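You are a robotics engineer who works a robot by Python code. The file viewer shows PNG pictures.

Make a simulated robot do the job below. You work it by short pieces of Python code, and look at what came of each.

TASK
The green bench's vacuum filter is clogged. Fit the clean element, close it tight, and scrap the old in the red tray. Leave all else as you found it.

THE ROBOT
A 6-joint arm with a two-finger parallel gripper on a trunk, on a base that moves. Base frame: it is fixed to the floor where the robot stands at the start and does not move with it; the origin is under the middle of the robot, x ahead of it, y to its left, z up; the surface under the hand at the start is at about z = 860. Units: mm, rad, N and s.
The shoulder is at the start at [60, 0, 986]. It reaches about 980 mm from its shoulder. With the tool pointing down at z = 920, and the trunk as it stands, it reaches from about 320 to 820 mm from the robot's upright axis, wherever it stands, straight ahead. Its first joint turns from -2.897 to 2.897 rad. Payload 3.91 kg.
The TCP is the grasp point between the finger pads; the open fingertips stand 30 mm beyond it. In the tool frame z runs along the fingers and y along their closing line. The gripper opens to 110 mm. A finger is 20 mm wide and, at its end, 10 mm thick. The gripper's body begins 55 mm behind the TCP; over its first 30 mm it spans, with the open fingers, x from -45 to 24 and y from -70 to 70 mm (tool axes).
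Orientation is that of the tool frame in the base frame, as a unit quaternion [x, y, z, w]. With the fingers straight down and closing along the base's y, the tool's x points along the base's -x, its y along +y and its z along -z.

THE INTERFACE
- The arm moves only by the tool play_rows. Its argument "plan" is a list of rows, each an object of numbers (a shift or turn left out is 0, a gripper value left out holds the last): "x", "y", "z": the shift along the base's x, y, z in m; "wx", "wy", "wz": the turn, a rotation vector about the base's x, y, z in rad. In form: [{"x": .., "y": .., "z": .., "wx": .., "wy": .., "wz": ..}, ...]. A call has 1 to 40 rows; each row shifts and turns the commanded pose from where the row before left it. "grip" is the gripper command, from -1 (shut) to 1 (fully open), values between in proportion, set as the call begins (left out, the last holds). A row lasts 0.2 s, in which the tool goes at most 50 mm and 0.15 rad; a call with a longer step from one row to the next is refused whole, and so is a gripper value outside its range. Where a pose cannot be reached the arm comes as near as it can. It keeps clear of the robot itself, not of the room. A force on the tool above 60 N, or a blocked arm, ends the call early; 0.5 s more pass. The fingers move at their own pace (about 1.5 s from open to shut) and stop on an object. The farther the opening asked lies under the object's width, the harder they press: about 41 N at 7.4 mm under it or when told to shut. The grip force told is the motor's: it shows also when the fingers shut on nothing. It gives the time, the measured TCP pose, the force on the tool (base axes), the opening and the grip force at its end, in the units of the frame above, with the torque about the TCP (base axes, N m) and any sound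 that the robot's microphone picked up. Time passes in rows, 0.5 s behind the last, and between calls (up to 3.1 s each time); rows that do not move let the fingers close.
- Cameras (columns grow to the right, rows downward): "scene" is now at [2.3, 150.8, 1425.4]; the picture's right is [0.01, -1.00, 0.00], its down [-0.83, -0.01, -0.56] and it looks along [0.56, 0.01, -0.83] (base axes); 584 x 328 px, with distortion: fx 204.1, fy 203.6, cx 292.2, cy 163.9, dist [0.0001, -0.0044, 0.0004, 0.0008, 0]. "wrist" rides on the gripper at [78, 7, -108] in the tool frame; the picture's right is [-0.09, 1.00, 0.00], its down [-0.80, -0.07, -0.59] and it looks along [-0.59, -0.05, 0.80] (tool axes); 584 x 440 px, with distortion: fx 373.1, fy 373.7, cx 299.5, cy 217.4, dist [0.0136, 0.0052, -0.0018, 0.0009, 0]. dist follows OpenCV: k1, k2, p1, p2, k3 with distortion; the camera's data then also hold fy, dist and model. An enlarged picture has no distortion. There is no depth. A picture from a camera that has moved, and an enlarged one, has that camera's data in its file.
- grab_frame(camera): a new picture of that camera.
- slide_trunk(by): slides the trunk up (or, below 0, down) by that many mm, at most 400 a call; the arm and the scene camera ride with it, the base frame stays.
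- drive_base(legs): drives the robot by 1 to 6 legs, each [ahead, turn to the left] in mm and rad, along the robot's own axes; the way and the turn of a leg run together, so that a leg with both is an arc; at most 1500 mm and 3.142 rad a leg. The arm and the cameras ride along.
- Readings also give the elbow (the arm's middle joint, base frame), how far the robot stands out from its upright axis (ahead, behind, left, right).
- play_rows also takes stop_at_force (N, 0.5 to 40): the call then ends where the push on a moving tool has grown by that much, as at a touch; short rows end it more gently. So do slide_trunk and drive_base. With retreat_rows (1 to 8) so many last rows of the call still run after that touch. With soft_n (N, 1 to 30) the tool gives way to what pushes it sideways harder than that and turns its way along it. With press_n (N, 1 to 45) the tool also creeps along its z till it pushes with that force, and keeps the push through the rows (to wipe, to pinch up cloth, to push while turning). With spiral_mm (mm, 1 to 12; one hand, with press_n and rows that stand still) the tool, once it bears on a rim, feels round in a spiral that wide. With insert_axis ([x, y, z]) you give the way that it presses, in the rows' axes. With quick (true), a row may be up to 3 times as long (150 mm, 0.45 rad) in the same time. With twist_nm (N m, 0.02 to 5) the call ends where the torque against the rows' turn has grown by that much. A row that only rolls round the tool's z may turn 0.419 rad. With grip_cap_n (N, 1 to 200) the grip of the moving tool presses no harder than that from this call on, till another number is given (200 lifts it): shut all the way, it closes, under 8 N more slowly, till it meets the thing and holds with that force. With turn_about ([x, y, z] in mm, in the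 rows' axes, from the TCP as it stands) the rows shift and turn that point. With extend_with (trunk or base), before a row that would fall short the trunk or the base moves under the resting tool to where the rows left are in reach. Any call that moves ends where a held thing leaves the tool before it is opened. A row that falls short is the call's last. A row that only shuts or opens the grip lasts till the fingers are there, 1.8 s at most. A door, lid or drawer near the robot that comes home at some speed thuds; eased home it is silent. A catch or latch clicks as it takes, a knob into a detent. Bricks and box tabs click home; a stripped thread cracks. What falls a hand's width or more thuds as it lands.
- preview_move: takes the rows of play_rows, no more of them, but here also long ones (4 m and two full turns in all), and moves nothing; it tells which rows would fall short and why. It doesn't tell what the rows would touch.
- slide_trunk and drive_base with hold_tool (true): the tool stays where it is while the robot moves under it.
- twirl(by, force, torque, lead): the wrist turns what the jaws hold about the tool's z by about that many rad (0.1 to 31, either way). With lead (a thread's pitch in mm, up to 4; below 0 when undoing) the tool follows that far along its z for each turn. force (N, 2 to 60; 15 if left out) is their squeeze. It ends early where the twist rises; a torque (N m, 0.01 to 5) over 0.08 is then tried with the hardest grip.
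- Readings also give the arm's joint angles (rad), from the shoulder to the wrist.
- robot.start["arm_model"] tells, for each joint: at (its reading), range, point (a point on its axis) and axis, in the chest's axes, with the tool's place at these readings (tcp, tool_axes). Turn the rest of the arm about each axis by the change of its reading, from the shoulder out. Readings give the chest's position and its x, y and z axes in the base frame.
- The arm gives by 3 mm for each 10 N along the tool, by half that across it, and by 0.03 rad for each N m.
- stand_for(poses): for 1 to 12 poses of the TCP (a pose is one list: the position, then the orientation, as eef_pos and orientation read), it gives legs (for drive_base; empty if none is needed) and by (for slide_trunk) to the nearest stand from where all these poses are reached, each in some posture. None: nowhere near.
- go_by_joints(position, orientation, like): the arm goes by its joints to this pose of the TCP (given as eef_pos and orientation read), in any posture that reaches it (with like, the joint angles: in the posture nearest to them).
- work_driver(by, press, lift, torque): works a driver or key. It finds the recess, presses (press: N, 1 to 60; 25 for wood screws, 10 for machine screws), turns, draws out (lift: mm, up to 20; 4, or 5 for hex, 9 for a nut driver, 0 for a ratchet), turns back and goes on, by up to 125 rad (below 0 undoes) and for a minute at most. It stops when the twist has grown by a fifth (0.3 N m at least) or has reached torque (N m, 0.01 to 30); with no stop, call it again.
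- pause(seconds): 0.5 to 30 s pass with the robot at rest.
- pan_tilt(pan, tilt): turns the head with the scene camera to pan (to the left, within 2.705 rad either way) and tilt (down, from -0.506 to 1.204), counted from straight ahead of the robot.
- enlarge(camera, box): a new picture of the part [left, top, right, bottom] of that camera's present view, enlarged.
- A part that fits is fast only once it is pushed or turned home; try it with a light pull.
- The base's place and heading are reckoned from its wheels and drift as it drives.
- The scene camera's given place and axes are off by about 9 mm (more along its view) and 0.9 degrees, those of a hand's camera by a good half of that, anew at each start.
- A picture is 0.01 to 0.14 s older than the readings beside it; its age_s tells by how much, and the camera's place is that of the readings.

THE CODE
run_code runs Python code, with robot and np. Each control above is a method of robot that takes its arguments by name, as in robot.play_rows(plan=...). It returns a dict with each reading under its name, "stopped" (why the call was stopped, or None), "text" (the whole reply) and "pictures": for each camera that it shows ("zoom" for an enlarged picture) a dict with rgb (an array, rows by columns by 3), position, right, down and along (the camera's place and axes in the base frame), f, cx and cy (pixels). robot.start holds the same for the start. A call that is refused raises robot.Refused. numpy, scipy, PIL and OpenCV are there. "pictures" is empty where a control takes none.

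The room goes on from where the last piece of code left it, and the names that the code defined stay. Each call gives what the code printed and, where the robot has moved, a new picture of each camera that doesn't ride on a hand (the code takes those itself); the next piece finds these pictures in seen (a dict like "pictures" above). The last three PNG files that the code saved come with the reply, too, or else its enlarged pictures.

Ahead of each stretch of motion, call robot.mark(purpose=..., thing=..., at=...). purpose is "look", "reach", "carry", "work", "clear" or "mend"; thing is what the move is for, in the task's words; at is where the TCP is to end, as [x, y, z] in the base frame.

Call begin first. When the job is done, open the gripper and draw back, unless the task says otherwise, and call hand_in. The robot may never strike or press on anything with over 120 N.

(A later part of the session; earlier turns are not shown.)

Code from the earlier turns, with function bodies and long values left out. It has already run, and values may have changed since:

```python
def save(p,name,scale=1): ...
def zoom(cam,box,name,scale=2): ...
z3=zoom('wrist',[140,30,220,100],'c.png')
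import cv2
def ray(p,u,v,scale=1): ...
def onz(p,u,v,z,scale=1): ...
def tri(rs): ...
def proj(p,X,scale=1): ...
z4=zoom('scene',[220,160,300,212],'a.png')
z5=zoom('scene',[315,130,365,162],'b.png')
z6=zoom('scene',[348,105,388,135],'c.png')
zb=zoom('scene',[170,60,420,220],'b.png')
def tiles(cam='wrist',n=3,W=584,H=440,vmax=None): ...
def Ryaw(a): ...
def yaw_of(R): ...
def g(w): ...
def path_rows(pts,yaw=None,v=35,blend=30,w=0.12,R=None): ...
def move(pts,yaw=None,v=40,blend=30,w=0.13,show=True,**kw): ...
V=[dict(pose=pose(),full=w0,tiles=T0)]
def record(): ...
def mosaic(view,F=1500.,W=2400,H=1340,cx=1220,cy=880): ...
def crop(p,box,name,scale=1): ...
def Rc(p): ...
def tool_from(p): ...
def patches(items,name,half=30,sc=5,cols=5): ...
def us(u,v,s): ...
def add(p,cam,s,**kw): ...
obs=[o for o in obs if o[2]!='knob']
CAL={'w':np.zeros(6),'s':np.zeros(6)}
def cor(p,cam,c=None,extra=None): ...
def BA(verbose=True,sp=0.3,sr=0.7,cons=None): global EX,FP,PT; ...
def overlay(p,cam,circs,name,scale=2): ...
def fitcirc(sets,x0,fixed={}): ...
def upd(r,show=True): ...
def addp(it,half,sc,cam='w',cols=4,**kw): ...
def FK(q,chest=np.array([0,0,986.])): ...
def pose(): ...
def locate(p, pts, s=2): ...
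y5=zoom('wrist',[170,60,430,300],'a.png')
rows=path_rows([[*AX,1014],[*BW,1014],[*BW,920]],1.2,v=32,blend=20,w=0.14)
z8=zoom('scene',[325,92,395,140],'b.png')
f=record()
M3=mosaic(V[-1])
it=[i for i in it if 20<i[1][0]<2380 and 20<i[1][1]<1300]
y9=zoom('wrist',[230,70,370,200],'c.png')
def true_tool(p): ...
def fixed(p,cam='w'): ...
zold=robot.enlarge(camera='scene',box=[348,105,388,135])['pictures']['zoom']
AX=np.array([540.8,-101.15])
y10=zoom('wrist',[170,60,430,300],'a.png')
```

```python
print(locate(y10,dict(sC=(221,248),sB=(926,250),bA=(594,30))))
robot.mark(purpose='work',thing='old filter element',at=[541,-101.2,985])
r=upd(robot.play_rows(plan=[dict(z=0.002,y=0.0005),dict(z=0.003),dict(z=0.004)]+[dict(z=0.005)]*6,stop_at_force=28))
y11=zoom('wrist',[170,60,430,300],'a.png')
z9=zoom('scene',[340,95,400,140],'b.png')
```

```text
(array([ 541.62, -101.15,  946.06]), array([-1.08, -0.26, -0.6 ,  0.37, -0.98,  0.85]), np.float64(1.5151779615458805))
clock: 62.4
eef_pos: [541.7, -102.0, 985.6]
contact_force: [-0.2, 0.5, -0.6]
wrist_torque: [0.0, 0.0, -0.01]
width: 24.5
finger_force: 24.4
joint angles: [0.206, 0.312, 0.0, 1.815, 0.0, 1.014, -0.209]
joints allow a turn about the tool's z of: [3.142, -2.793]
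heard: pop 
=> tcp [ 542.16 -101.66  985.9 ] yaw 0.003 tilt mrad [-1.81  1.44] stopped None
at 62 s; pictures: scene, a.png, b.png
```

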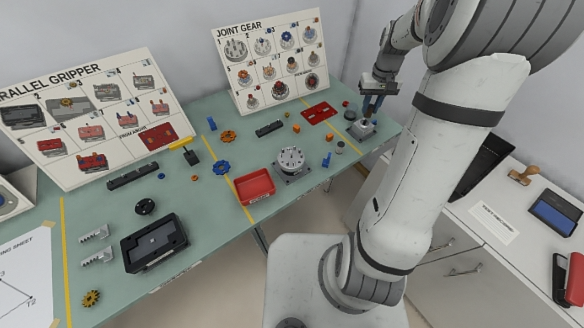

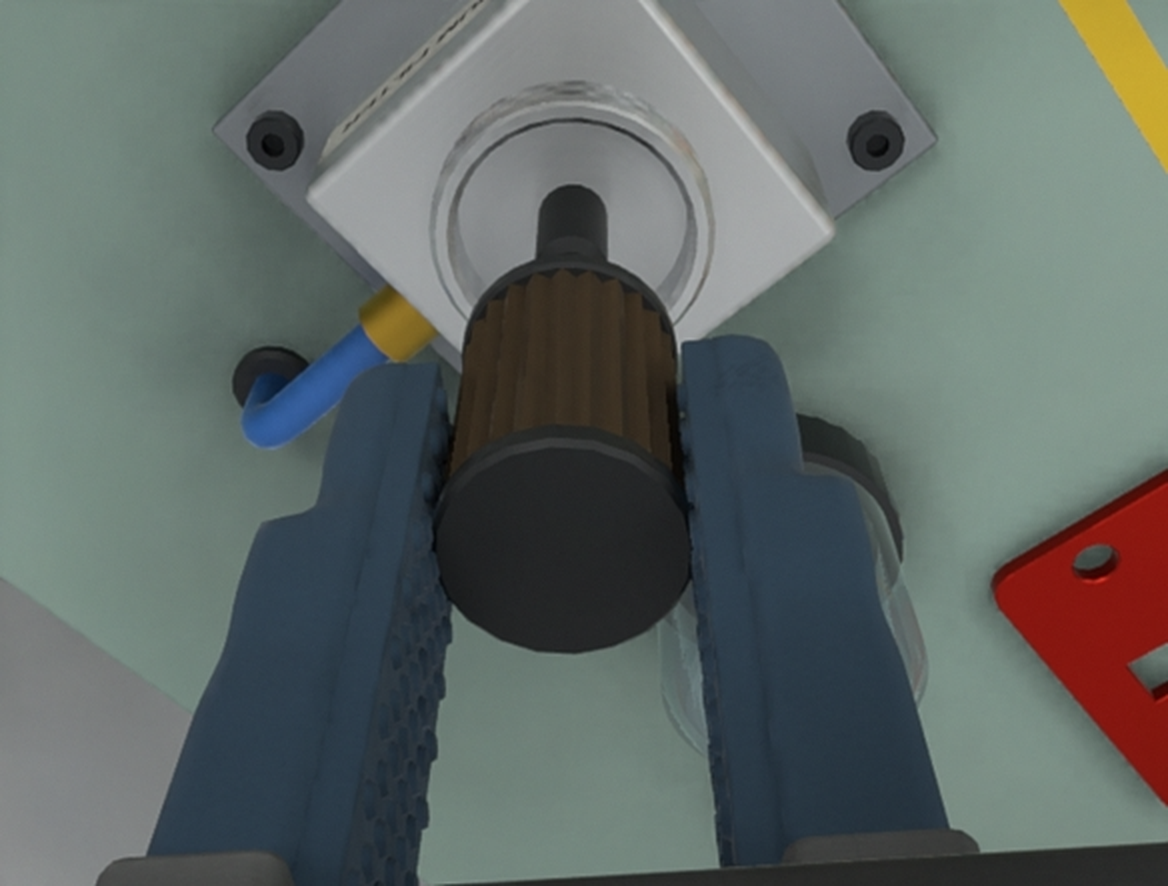

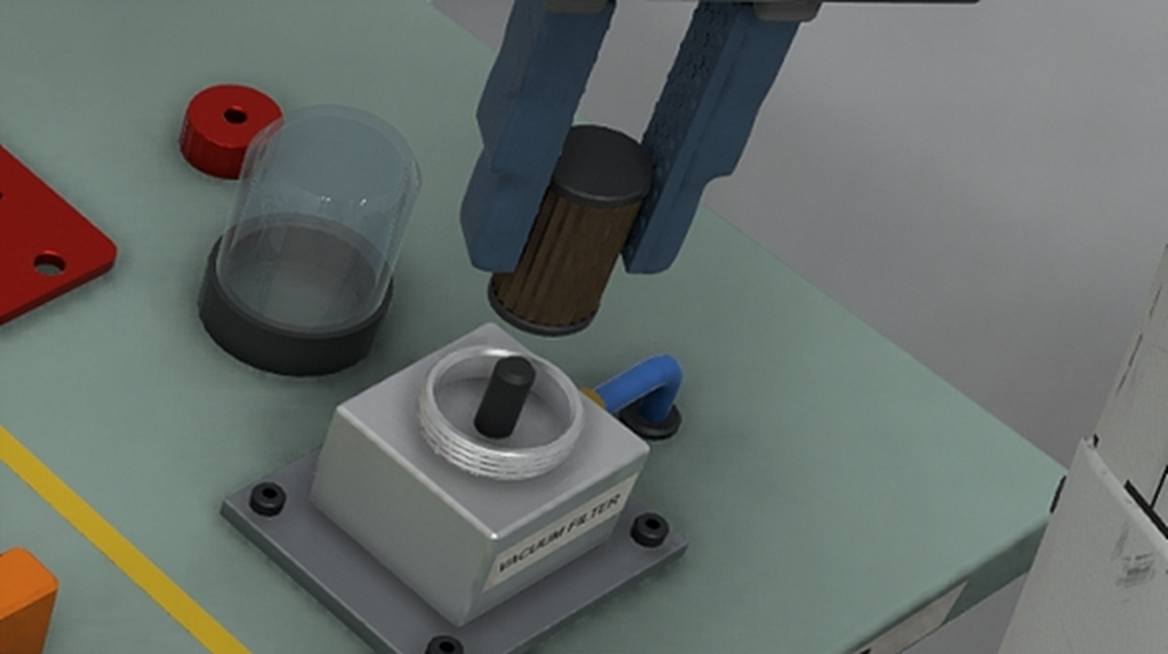

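```python
def height_at(p,cam,u,v,xy,s=2):
    o,d=ray(cor(p,cam),u,v,s); t=(np.array(xy)-o[:2])@d[:2]/(d[:2]@d[:2]); return (o+t*d)
gc=onz(cor(zb,'s'),569,435,868,2); gt=height_at(zb,'s',568,364,gc[:2]); print('gear',gc,gt,'spigot top',height_at(z9,'s',515,370,AX))
kb=onz(cor(zb,'s'),168,412,860,2); print('key',kb,height_at(zb,'s',122,338,kb[:2]))
assert gt[2]<960
TR=np.array([290.,269.])
rows=path_rows([[515,-62,1025],[*TR,1025],[*TR,922]],0.3,v=48,blend=55); print(len(rows)); pv=robot.preview_move(plan=rows)['text']; print(pv)
if 'every row' in pv:
    robot.mark(purpose='carry',thing='old filter element',at=[290,269,909])
    r=upd(robot.play_rows(plan=rows))
    if not r['stopped']: r=upd(robot.play_rows(plan=[dict(z=-0.004),dict(z=-0.003)]+[dict(z=-0.0015)]*8,stop_at_force=3))
f=robot.grab_frame(camera='wrist')['pictures']['wrist']; save(f,'a.png',2)
zoom('scene',[210,150,310,215],'b.png');
```

```text
gear [371.07 160.18 868.  ] [371.05 160.81 961.04] spigot top [ 540.81 -101.14  917.55]
key [391.94 497.89 860.  ] [394.05 495.46 953.55]
Traceback (most recent call last):
  File "code22", line 6, in <module>
    assert gt[2]<960
           ^^^^^^^^^
AssertionError
at 62 s; pictures: none, as the robot has not moved
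```

```python
TR=np.array([290.,269.])
rows=path_rows([[495,-35,1045],[*TR,1045],[*TR,922]],0.3,v=48,blend=55); print(len(rows)); pv=robot.preview_move(plan=rows)['text']; print(pv)
if 'every row' in pv:
    robot.mark(purpose='carry',thing='old filter element',at=[290,269,909])
    r=upd(robot.play_rows(plan=rows))
    if not r['stopped']: r=upd(robot.play_rows(plan=[dict(z=-0.004),dict(z=-0.003)]+[dict(z=-0.0015)]*8,stop_at_force=3))
f=robot.grab_frame(camera='wrist')['pictures']['wrist']; save(f,'a.png',2)
zoom('scene',[210,150,310,215],'b.png');
```

```text
18
every row is in reach
clock: 66.3
eef_pos: [292.0, 268.8, 920.2]
contact_force: [0.5, 0.0, -0.8]
wrist_torque: [0.02, 0.02, 0.03]
width: 24.5
finger_force: 24.0
joint angles: [-0.857, 0.11, 0.0, 2.309, 0.005, 0.723, 0.557]
joints allow a turn about the tool's z of: [2.443, -3.491] 
=> tcp [291.85 268.21 921.03] yaw 0.298 tilt mrad [0.74 2.75] stopped None 

clock: 68.3
eef_pos: [289.9, 268.9, 909.8]
contact_force: [0.0, -0.2, 1.2]
wrist_torque: [0.02, 0.0, -0.02]
width: 24.5
finger_force: 24.7
joint angles: [-0.864, 0.134, 0.0, 2.321, 0.005, 0.688, 0.562]
joints allow a turn about the tool's z of: [2.443, -3.491]
stopped in row 8: the force on the tool changed by as much as was asked; the commanded pose now lies on the row's line, as far along as the tool got 
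=> tcp [289.95 269.31 909.69] yaw 0.298 tilt mrad [0.04 2.48] stopped stopped in row 8: the force on the tool changed by as much as was asked; the commanded pose now lies on the row's line, as far along as the tool got
at 68 s; pictures: scene, a.png, b.png
```

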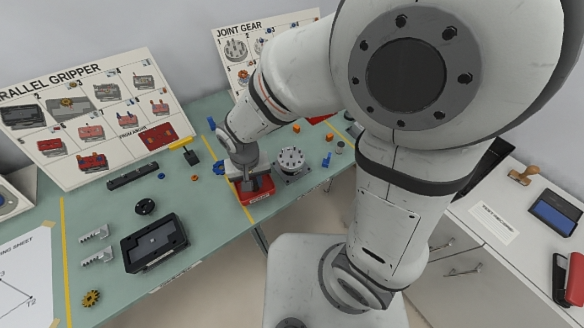

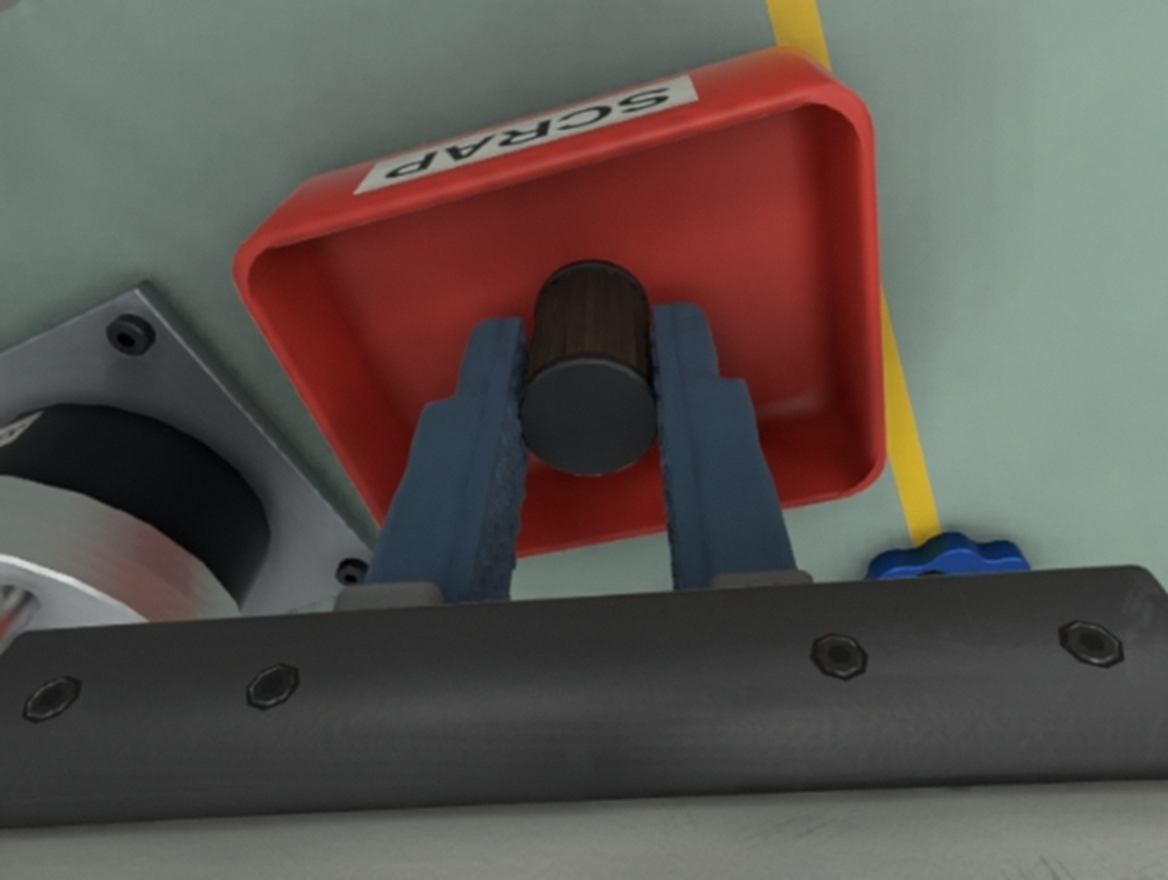

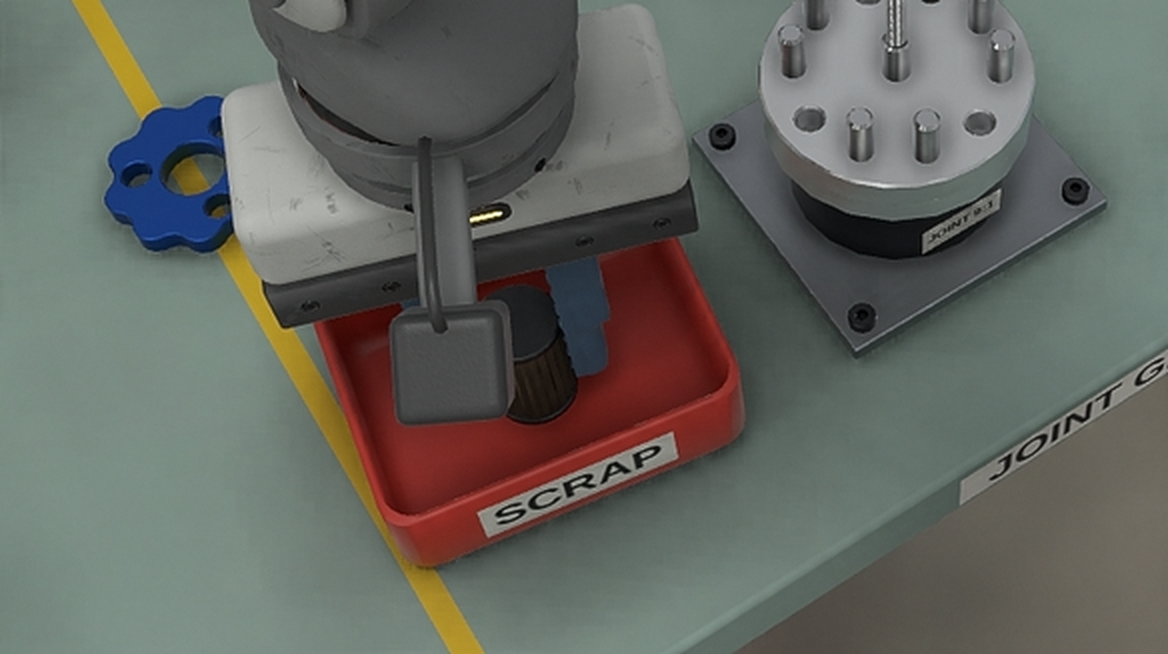

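```python
newsets=[(fixed(z3),'w',2,[(341,485),(381,602),(478,684),(588,701),(680,651),(704,542),(584,336),(372,381)]),(z5,'s',2,[(525,285),(597,227),(685,297),(612,345),(548,240),(660,250)])]
c=fitcirc(newsets,[444,-8,903,13],{2:902}); print(c); NW=c[0][:2]
robot.mark(purpose='clear',thing='old filter element',at=[290,269,1000])
r=upd(robot.play_rows(plan=[{}],grip=g(44)))
robot.mark(purpose='reach',thing='clean filter element',at=[float(NW[0]),float(NW[1]),907.5])
move([[*TR,1030],[*NW,1030],[*NW,950]],0.0,v=48,blend=50)
f=record(); M4=mosaic(V[-1]); save(M4,'a.png',0.6)
y12=zoom('wrist',[230,70,370,200],'b.png')
```

```text
(array([442.8 ,  -6.85, 902.  ,  12.9 ]), 0.694607774593651)
clock: 69.1
eef_pos: [289.9, 268.9, 909.6]
contact_force: [-0.5, -0.2, -0.1]
mean force: [0.46, -0.02, 0.06]
wrist_torque: [0.01, -0.01, 0.02]
width: 43.9
finger_force: 0.1
joint angles: [-0.864, 0.134, 0.0, 2.321, 0.003, 0.686, 0.562]
joints allow a turn about the tool's z of: [2.443, -3.491] 
=> tcp [290.1  269.39 909.56] yaw 0.298 tilt mrad [0.1  2.16] stopped None 

clock: 72.7
eef_pos: [442.1, -6.0, 952.1]
contact_force: [0.5, -0.4, -0.3]
wrist_torque: [-0.01, 0.03, -0.03]
width: 43.9
finger_force: 0.0
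joint angles: [0.017, 0.117, 0.0, 2.197, 0.005, 0.827, -0.026]
joints allow a turn about the tool's z of: [2.967, -2.967] 
=> tcp [442.27  -6.13 951.54] yaw 0.007 tilt mrad [ 0.84 -1.05] stopped None
at 73 s; pictures: scene, a.png, b.png
```

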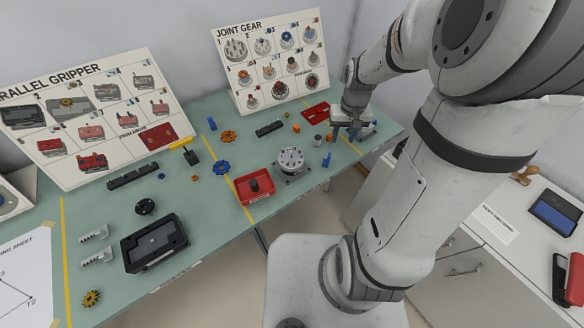

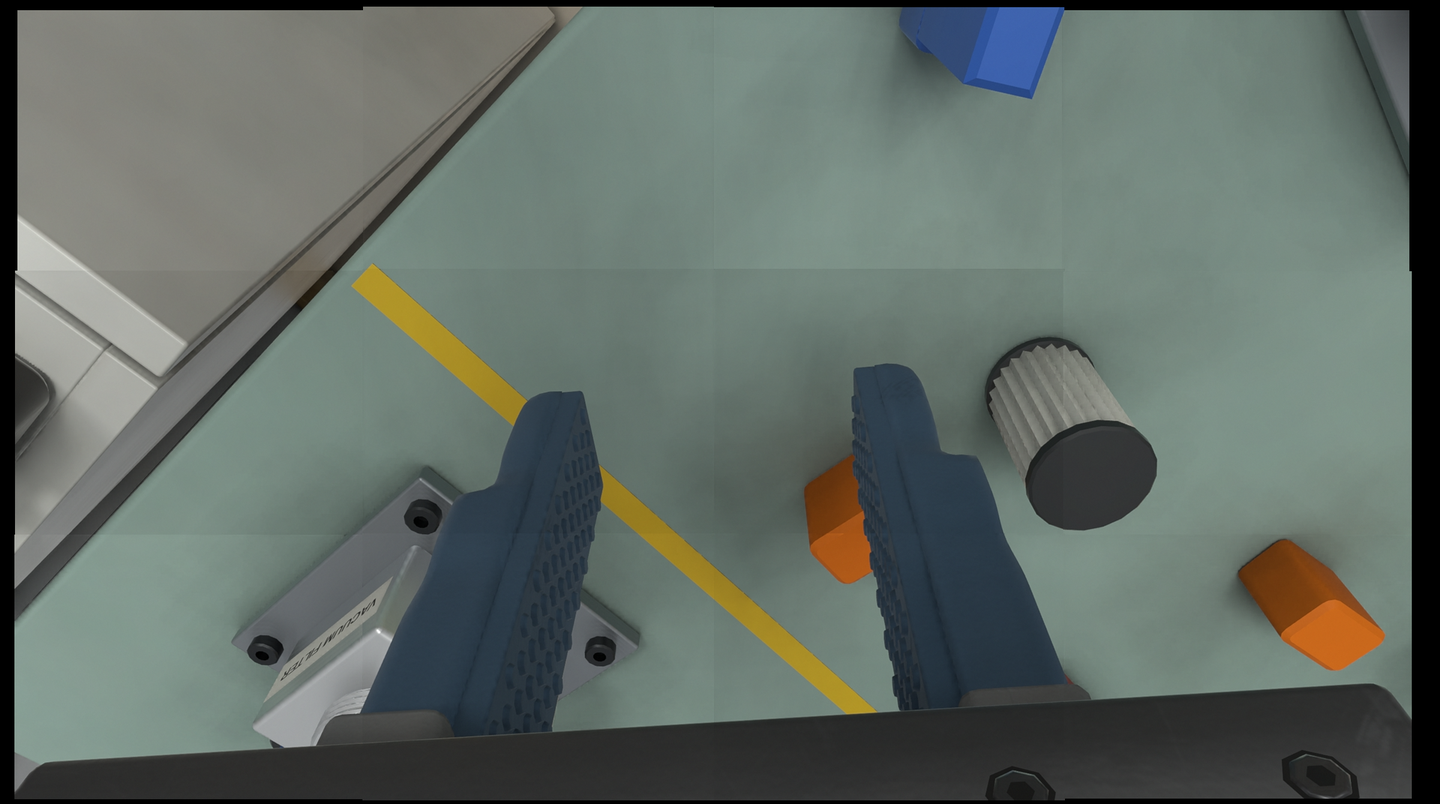

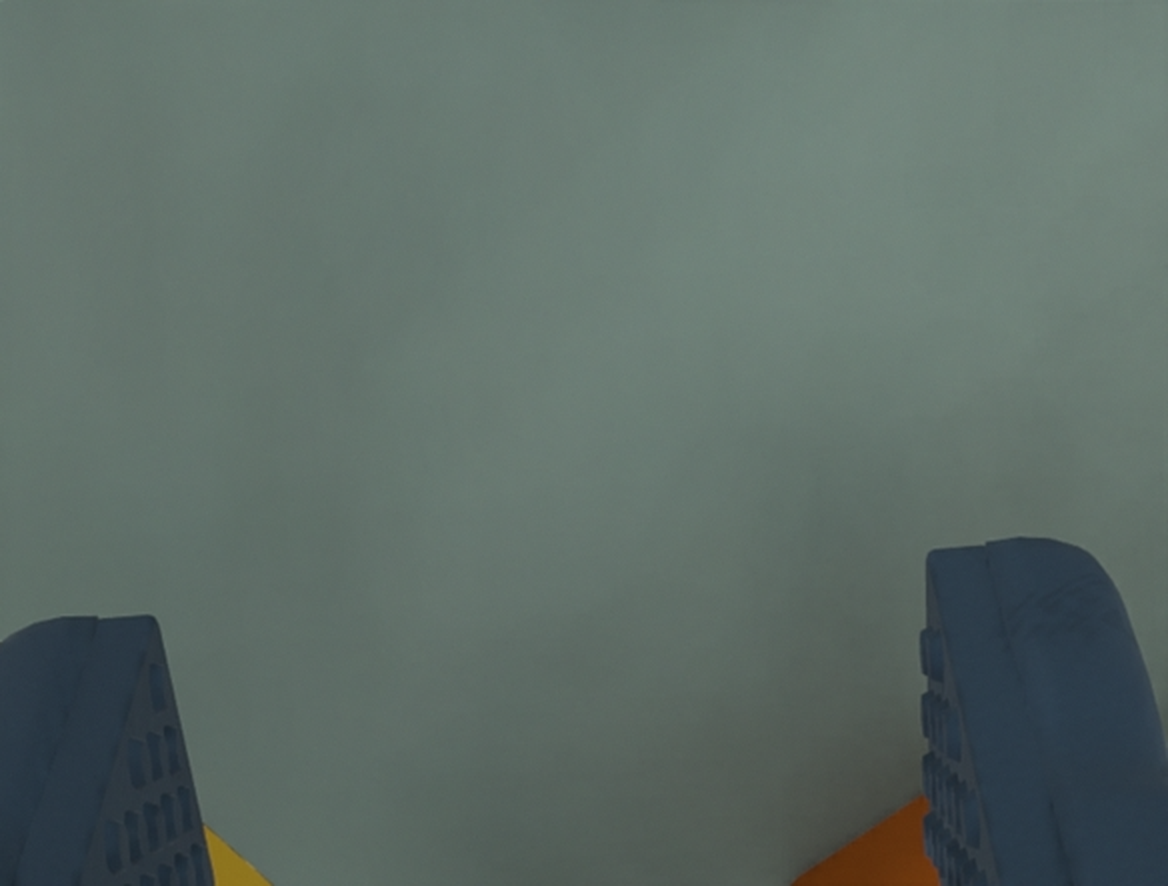

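```python
y13=zoom('wrist',[385,125,505,230],'a.png')
z10=zoom('scene',[295,122,345,156],'b.png')
zb2=zoom('scene',[170,60,420,220],'c.png')
```

```text
at 73 s; pictures: a.png, b.png, c.png
```

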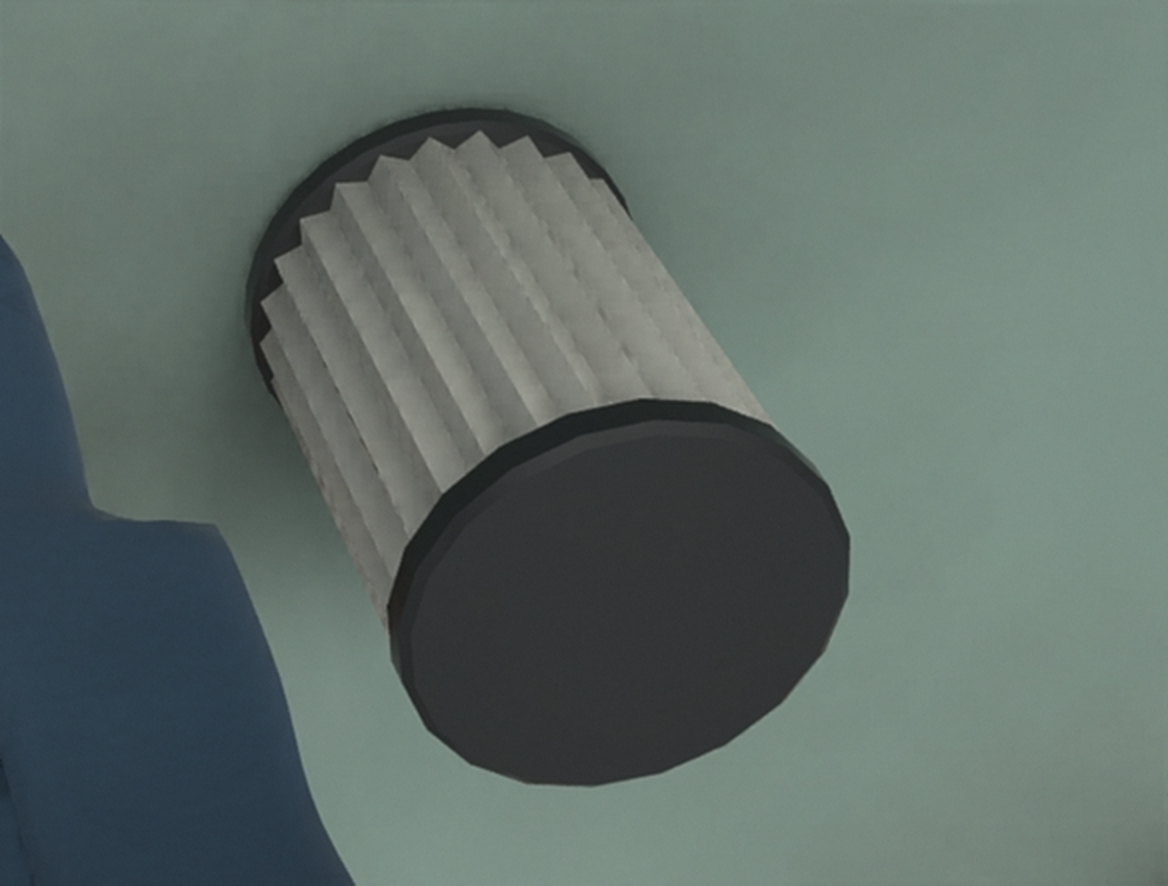

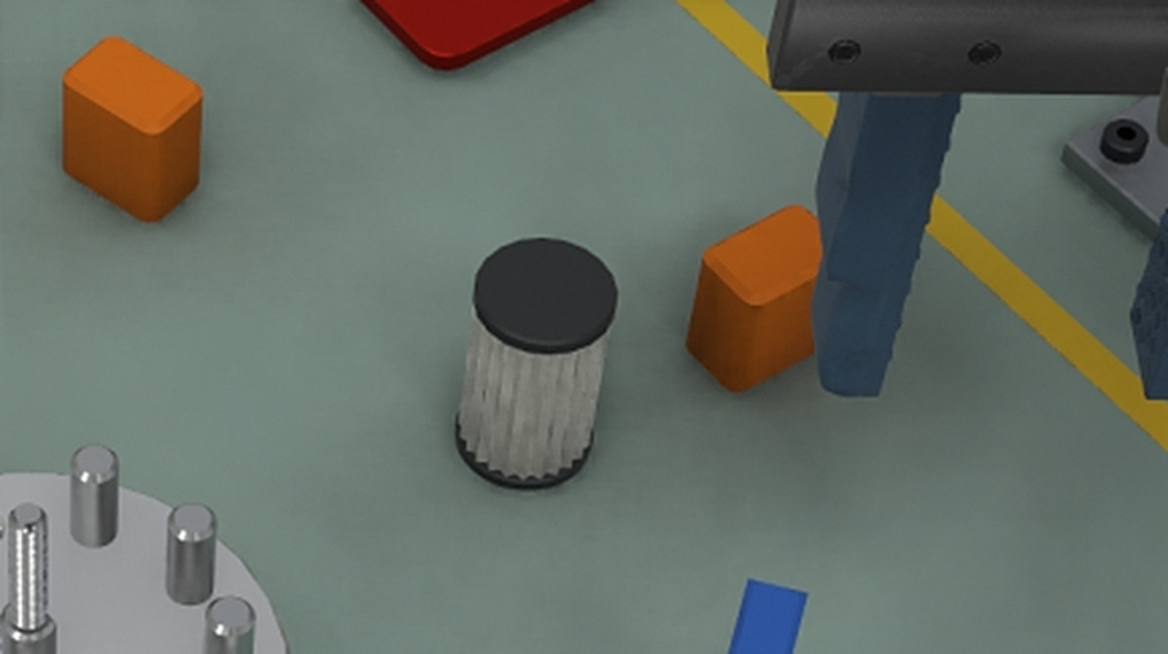

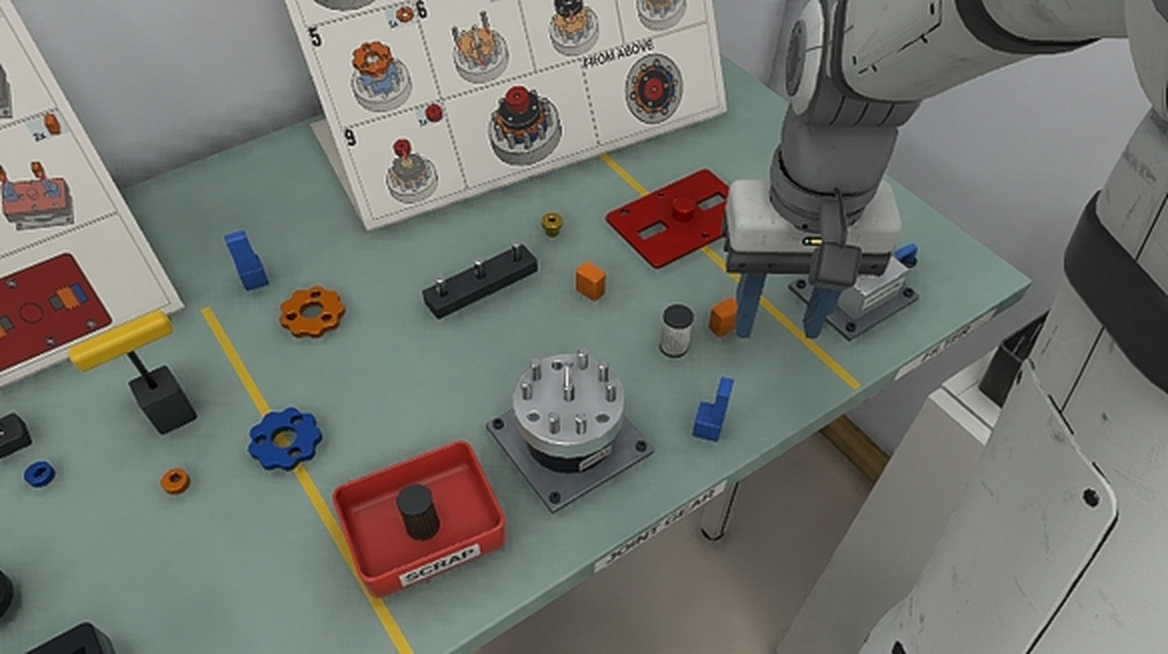

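```python
add(M4,'w',0.6,sA=(421,521),sB=(599.5,656.5),sC=(262.5,655))
patches([(o[0],o[3],o[2]) for o in obs[-3:]],'a.png',half=30,sc=6,cols=3)
BA(verbose=False,sp=0.9,sr=1.5,cons=lambda P,c:[(P['sA'][2]-868.5)/1.0]); print(CAL,(PT['sB']+PT['sC'])/2,true_tool(M4))
top=[(fixed(y13),'w',2,[(428,727),(470,764),(528,783),(592,786),(661,773),(724,745),(781,703),(824,652),(849,594),(850,538)]),(z10,'s',2,[(473,292),(495,252),(545,238),(595,255),(618,297)])]
bot=[(fixed(y13),'w',2,[(246,310),(262,238),(320,165),(400,120),(475,107),(560,128),(612,180)]),(z10,'s',2,[(456,436),(478,474),(526,490),(575,472),(593,438)])]
ct=fitcirc(top,[480,70,901,13]); cb=fitcirc(bot,[480,70,860,13]); print(ct,cb)
print('orange',[onz(cor(z10,'s'),*c,860,2) for c in[(686,345),(735,393),(812,355)]],[onz(cor(z5,'s'),*c,860,2) for c in[(284,203),(335,252),(434,205)]])
print('orange top',[onz(cor(z5,'s'),*c,885,2) for c in[(302,105),(355,158),(457,102),(403,52)]])
```

```text
{'w': array([ 3.12, -3.12,  2.23, -4.37, -9.  ,  0.61]), 's': array([  0.04,  -0.77,  -8.35,  -5.05,  -2.25, -10.45])} [ 540.93 -101.31  868.76] [441.9   -6.32 951.44]
(array([474.78,  68.43, 897.78,  13.14]), 0.29487285515566874) (array([473.9 ,  68.07, 857.79,  13.07]), 1.0258455991096582)
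orange [array([495.88,  36.4 , 860.  ]), array([484.09,  27.92, 860.  ]), array([493.93,  12.4 , 860.  ])] [array([495.75,  36.32, 860.  ]), array([484.45,  28.02, 860.  ]), array([495.91,   9.31, 860.  ])]
orange top [array([496.7 ,  36.55, 885.  ]), array([484.6 ,  28.24, 885.  ]), array([498.05,   9.28, 885.  ]), array([509.68,  17.74, 885.  ])]
at 73 s; pictures: a.png
```

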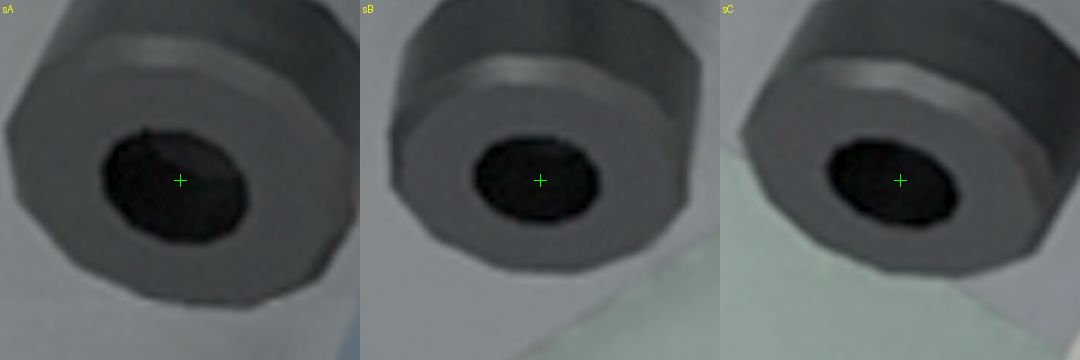

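```python
obs[-3][3]+=[-0.9,1.0]; obs[-2][3]+=[-0.6,0]; obs[-1][3]+=[-1.2,0.5]
BA(verbose=False,sp=0.9,sr=1.5,cons=lambda P,c:[(P['sA'][2]-868.5)/1.0]); print(CAL,(PT['sB']+PT['sC'])/2,true_tool(M4))
top[0]=(fixed(y13),)+top[0][1:]; bot[0]=(fixed(y13),)+bot[0][1:]
ct=fitcirc(top[:1],[480,70,901,13],{2:901.5}); cb=fitcirc(bot[:1],[480,70,860,13],{2:860.7}); print(ct,cb,fitcirc(top[1:],[480,70,901,13],{2:901.5}),fitcirc(bot[1:],[480,70,860,13],{2:860.7}))
NW=(ct[0][:2]+cb[0][:2])/2
robot.mark(purpose='reach',thing='clean filter element',at=[float(NW[0]),float(NW[1]),907.5])
move([[*NW,953],[*NW,941]],-0.5,v=30,blend=12)
y14=zoom('wrist',[170,60,430,300],'a.png'); f=record(); M5=mosaic(V[-1]); save(M5,'b.png',0.6)
```

```text
{'w': array([ 3.06, -3.18,  2.26, -4.72, -8.7 ,  0.72]), 's': array([  0.13,  -0.67,  -8.28,  -4.83,  -2.37, -10.4 ])} [ 540.99 -101.3   868.76] [441.9   -6.23 951.37]
(array([471.97,  66.9 , 901.5 ,  12.9 ]), 0.07642122614342028) (array([471.9 ,  66.95, 860.7 ,  12.84]), 0.021465254241118004) (array([471.79,  69.02, 901.5 ,  13.02]), 0.15525465567960062) (array([472.05,  68.78, 860.7 ,  12.87]), 0.33562427126221905)
clock: 74.4
eef_pos: [474.7, 68.1, 940.2]
contact_force: [-0.7, -0.6, -0.1]
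wrist_torque: [-0.03, 0.02, -0.01]
width: 43.9
finger_force: 0.0
joint angles: [-0.162, 0.218, 0.0, 2.1, -0.002, 0.827, 0.668]
joints allow a turn about the tool's z of: [2.269, -3.665] 
=> tcp [474.7   67.39 939.64] yaw -0.504 tilt mrad [-4.1   3.94] stopped None
at 74 s; pictures: scene, a.png, b.png
```

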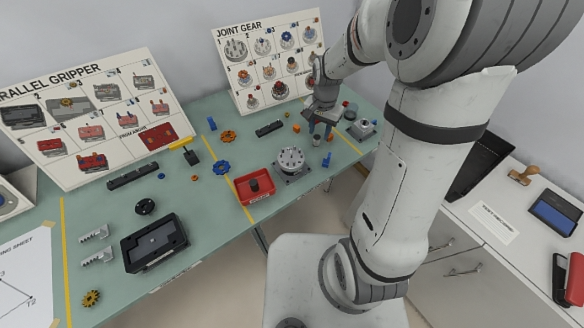

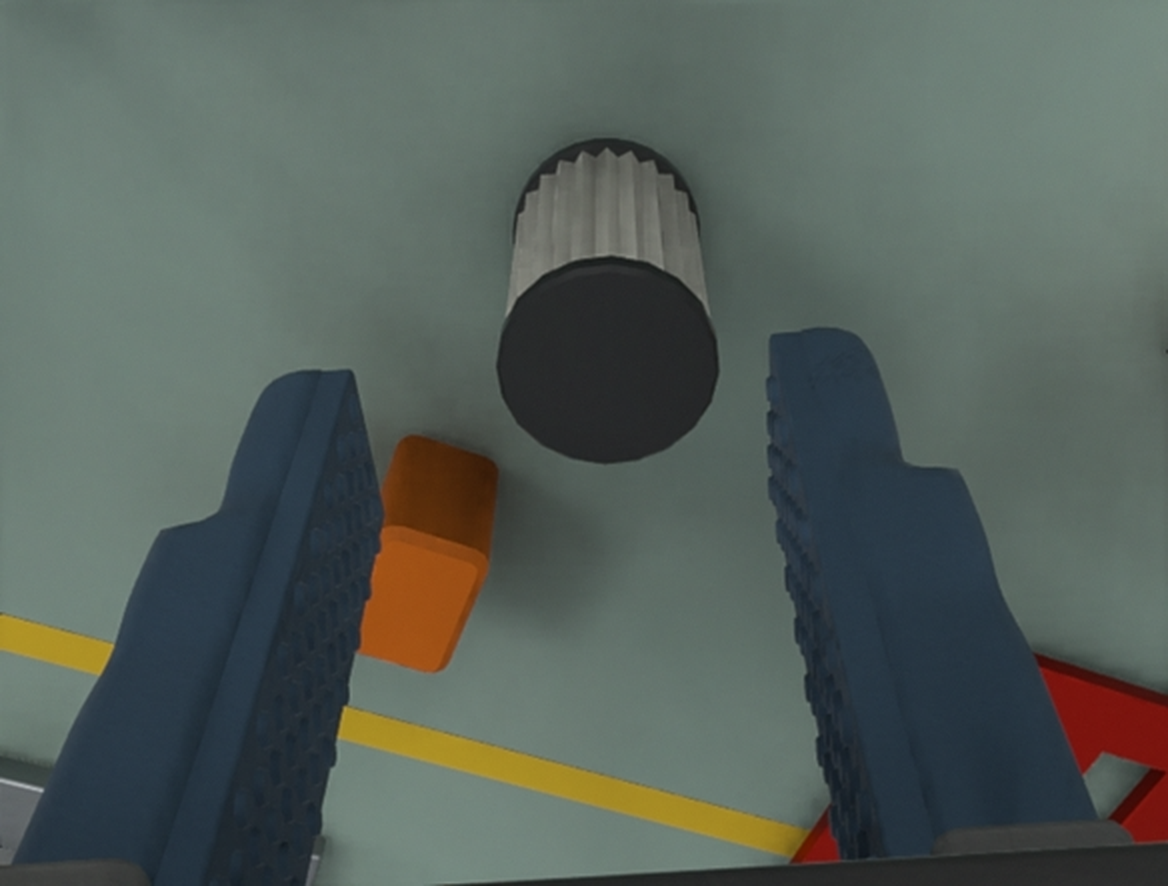

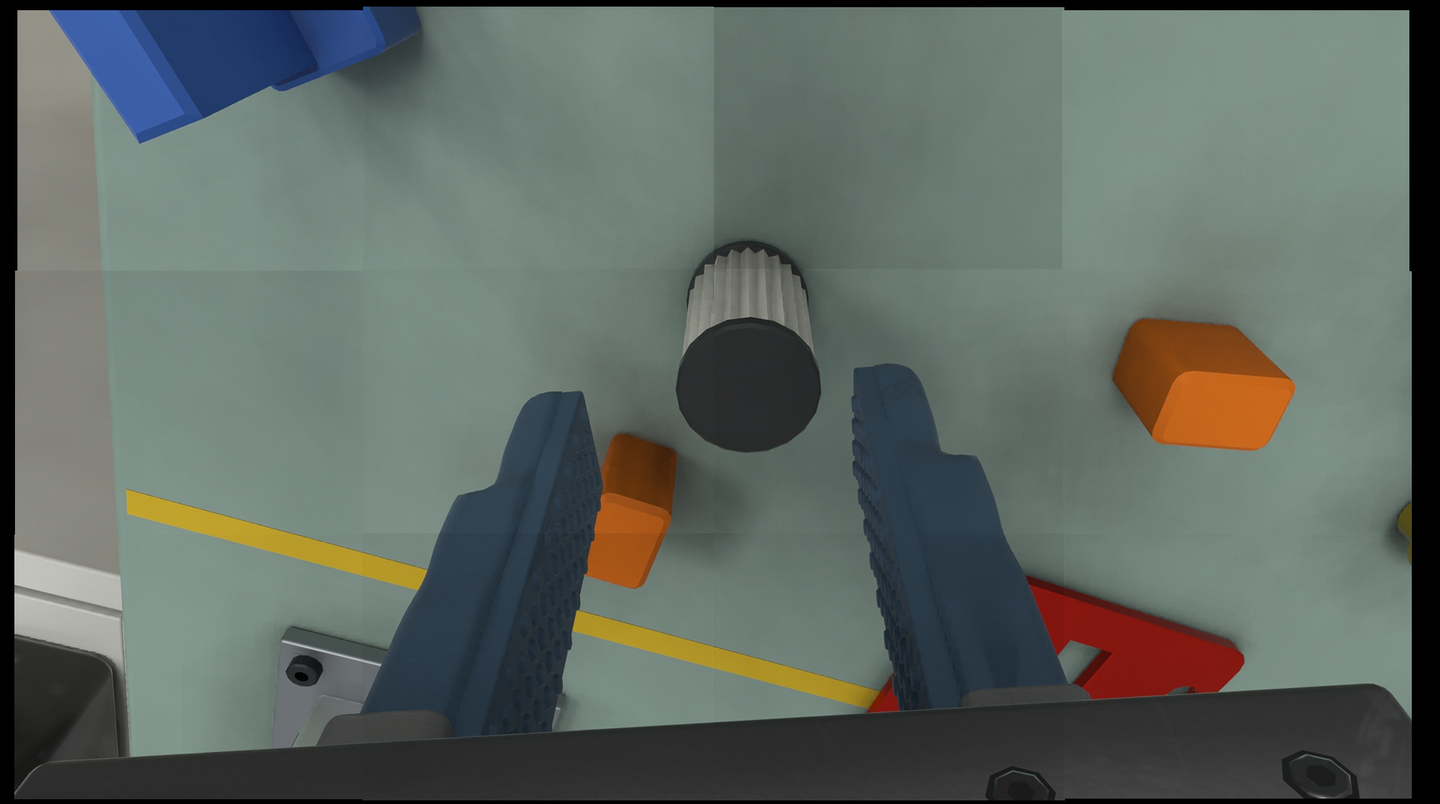

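```python
tt=tool_from(y14)[0]; pp=pose()[0]; dz=tt[2]-pp[2]
ct=fitcirc([(y14,'w',2,[(497,365),(502,395),(517,424),(543,446),(574,460),(608,464),(642,460),(673,446),(698,423),(713,395),(719,365)])],[472,67,901,13],{2:901.3+dz})
cb=fitcirc([(y14,'w',2,[(514,218),(527,184),(558,152),(607,138),(655,150),(686,182),(700,218)])],[472,67,860,13],{2:860.7+dz})
print(tt,pp,ct,cb,'rel',ct[0][:2]-tt[:2],cb[0][:2]-tt[:2])
print(onz(cor(M5,'w'),301.5,676,868.7+dz,.6),PT['sB'])
z11=zoom('scene',[295,122,345,156],'b.png')
```

```text
[475.09  66.69 939.4 ] [474.7   67.39 939.64] (array([474.96,  71.72, 901.06,  12.81]), 0.0929469447961786) (array([474.87,  71.82, 860.46,  12.92]), 0.15826053834794607) rel [-0.13  5.03] [-0.23  5.13]
[494.07 -90.34 868.46] [545.39 -52.5  868.75]
at 74 s; pictures: b.png
```

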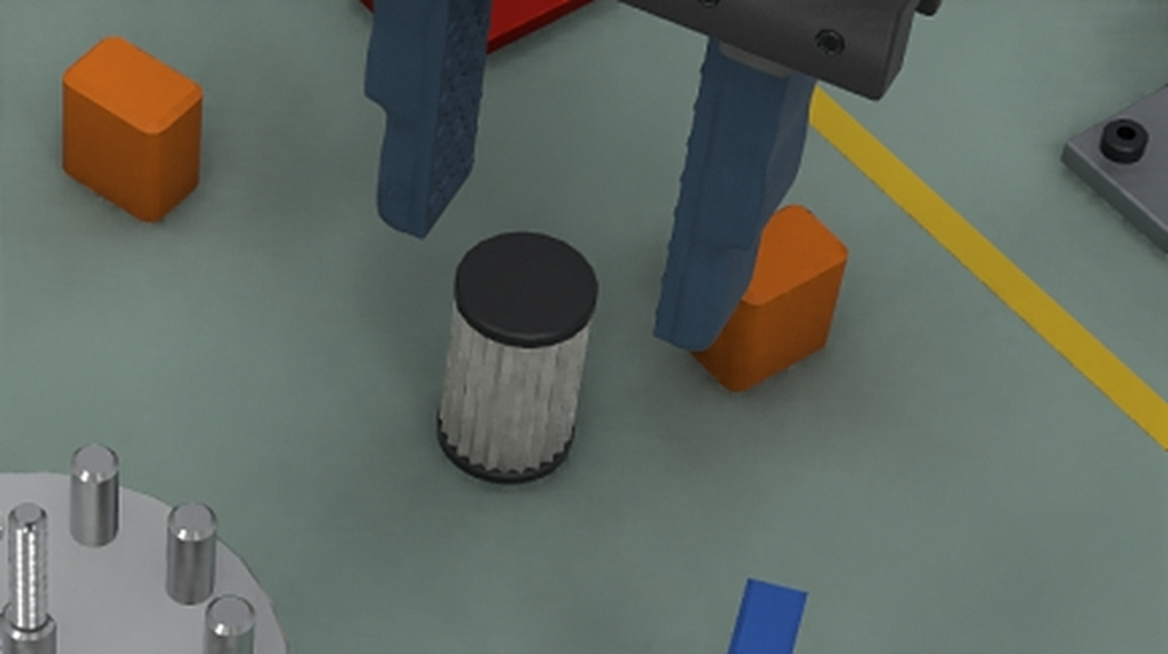

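```python
y15=robot.enlarge(camera='wrist',box=[170,60,430,300])['pictures']['zoom']
gr=lambda p,b:cv2.cvtColor(np.asarray(p['rgb']).astype(np.uint8),cv2.COLOR_RGB2GRAY)[b[1]:b[3],b[0]:b[2]].astype(np.float32)
sh=cv2.phaseCorrelate(gr(y14,[235,55,375,245]),gr(y15,[235,55,375,245]))[0]; print('shift px',sh)
if np.hypot(*sh)<2:
    robot.mark(purpose='reach',thing='clean filter element',at=[474.5,72.2,907.3])
    r=upd(robot.play_rows(plan=[dict(x=.0006,y=.0024,z=-.002),dict(x=.0006,y=.0023,z=-.005),dict(x=.0002,y=.0008,z=-.008),dict(z=-.008),dict(z=-.005),dict(z=-.003),dict(z=-.0012)]))
y16=zoom('wrist',[170,60,430,300],'a.png')
```

```text
shift px (-0.012711101558934956, 0.0009521558359182336)
clock: 76.1
eef_pos: [475.2, 71.8, 908.3]
contact_force: [-0.2, 0.4, 0.3]
wrist_torque: [0.01, 0.01, -0.02]
width: 43.9
finger_force: 0.1
joint angles: [-0.171, 0.272, 0.0, 2.131, -0.002, 0.74, 0.675]
joints allow a turn about the tool's z of: [2.269, -3.665] 
=> tcp [475.02  71.44 907.79] yaw -0.502 tilt mrad [-2.7   3.04] stopped None
at 76 s; pictures: scene, a.png
```

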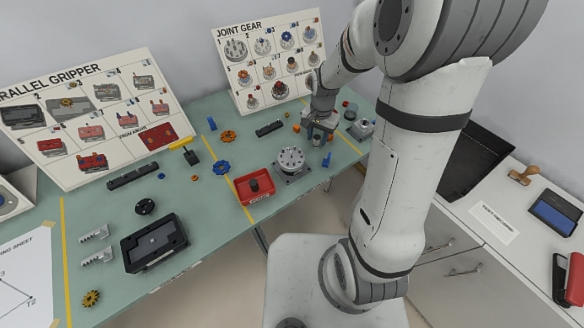

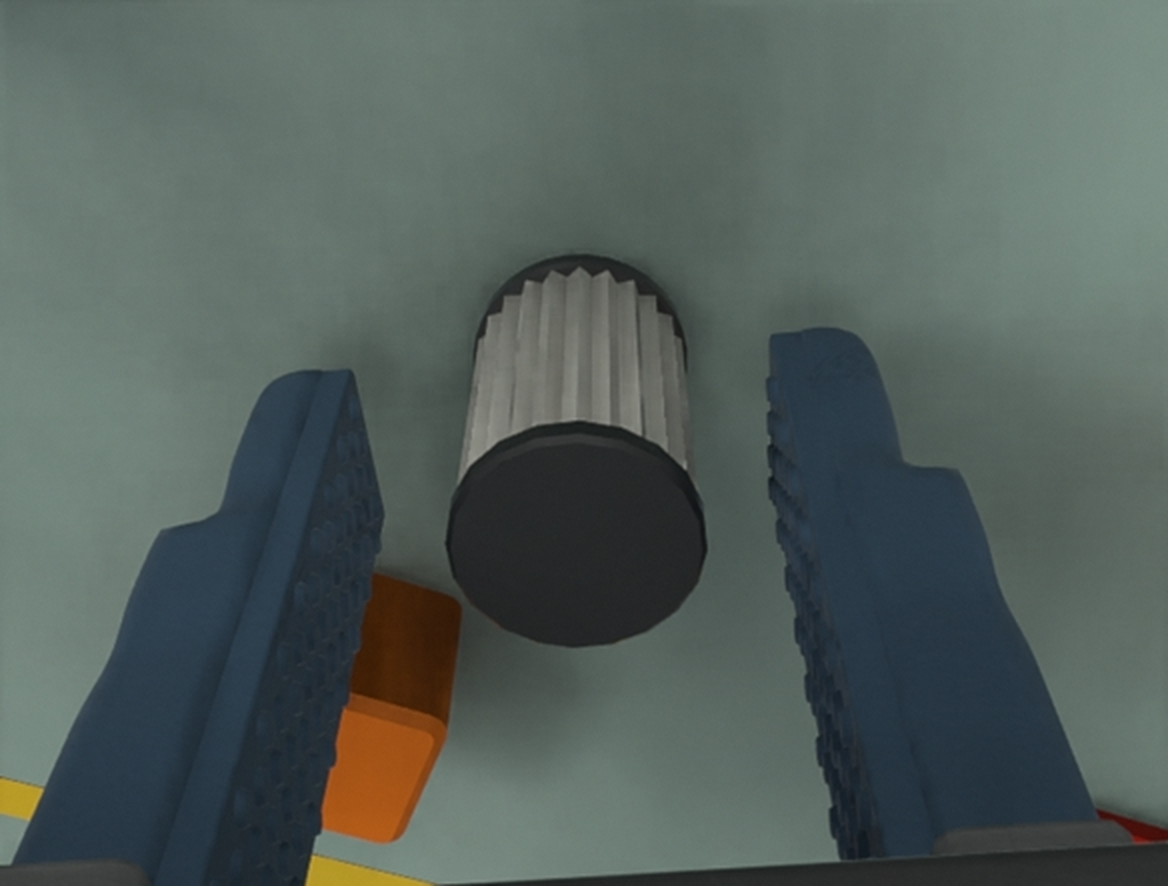

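```python
r=upd(robot.play_rows(plan=[{}],grip=-1,grip_cap_n=30))
y17=zoom('wrist',[170,60,430,300],'a.png')
if 22<r['width']<28:
    robot.mark(purpose='carry',thing='clean filter element',at=[541.6,-101.2,946])
    p=pose()[0]
    move([[p[0],p[1],995],[541.6,-101.2,995],[541.6,-101.2,978]],0.0,v=34,blend=35)
y18=zoom('wrist',[170,60,430,300],'b.png')
z12=zoom('scene',[340,95,400,140],'c.png')
```

```text
clock: 77.6
eef_pos: [474.4, 72.3, 908.6]
contact_force: [-0.3, -0.4, 0.7]
mean force: [-0.06, -0.17, 0.22]
wrist_torque: [-0.01, -0.02, 0.0]
width: 24.7
finger_force: 24.4
joint angles: [-0.173, 0.271, 0.0, 2.131, -0.003, 0.744, 0.677]
joints allow a turn about the tool's z of: [2.269, -3.665] 
=> tcp [473.97  71.43 908.24] yaw -0.502 tilt mrad [-4.23  3.99] stopped None 

clock: 80.7
eef_pos: [543.9, -100.9, 976.4]
contact_force: [-0.4, 0.0, -0.2]
wrist_torque: [0.01, -0.03, -0.01]
width: 24.7
finger_force: 24.9
joint angles: [0.209, 0.326, 0.0, 1.826, 0.009, 0.995, -0.211]
joints allow a turn about the tool's z of: [3.142, -2.793] 
=> tcp [ 543.12 -101.03  976.25] yaw -0.004 tilt mrad [7.22 2.32] stopped None
at 81 s; pictures: scene, a.png, b.png, c.png
```

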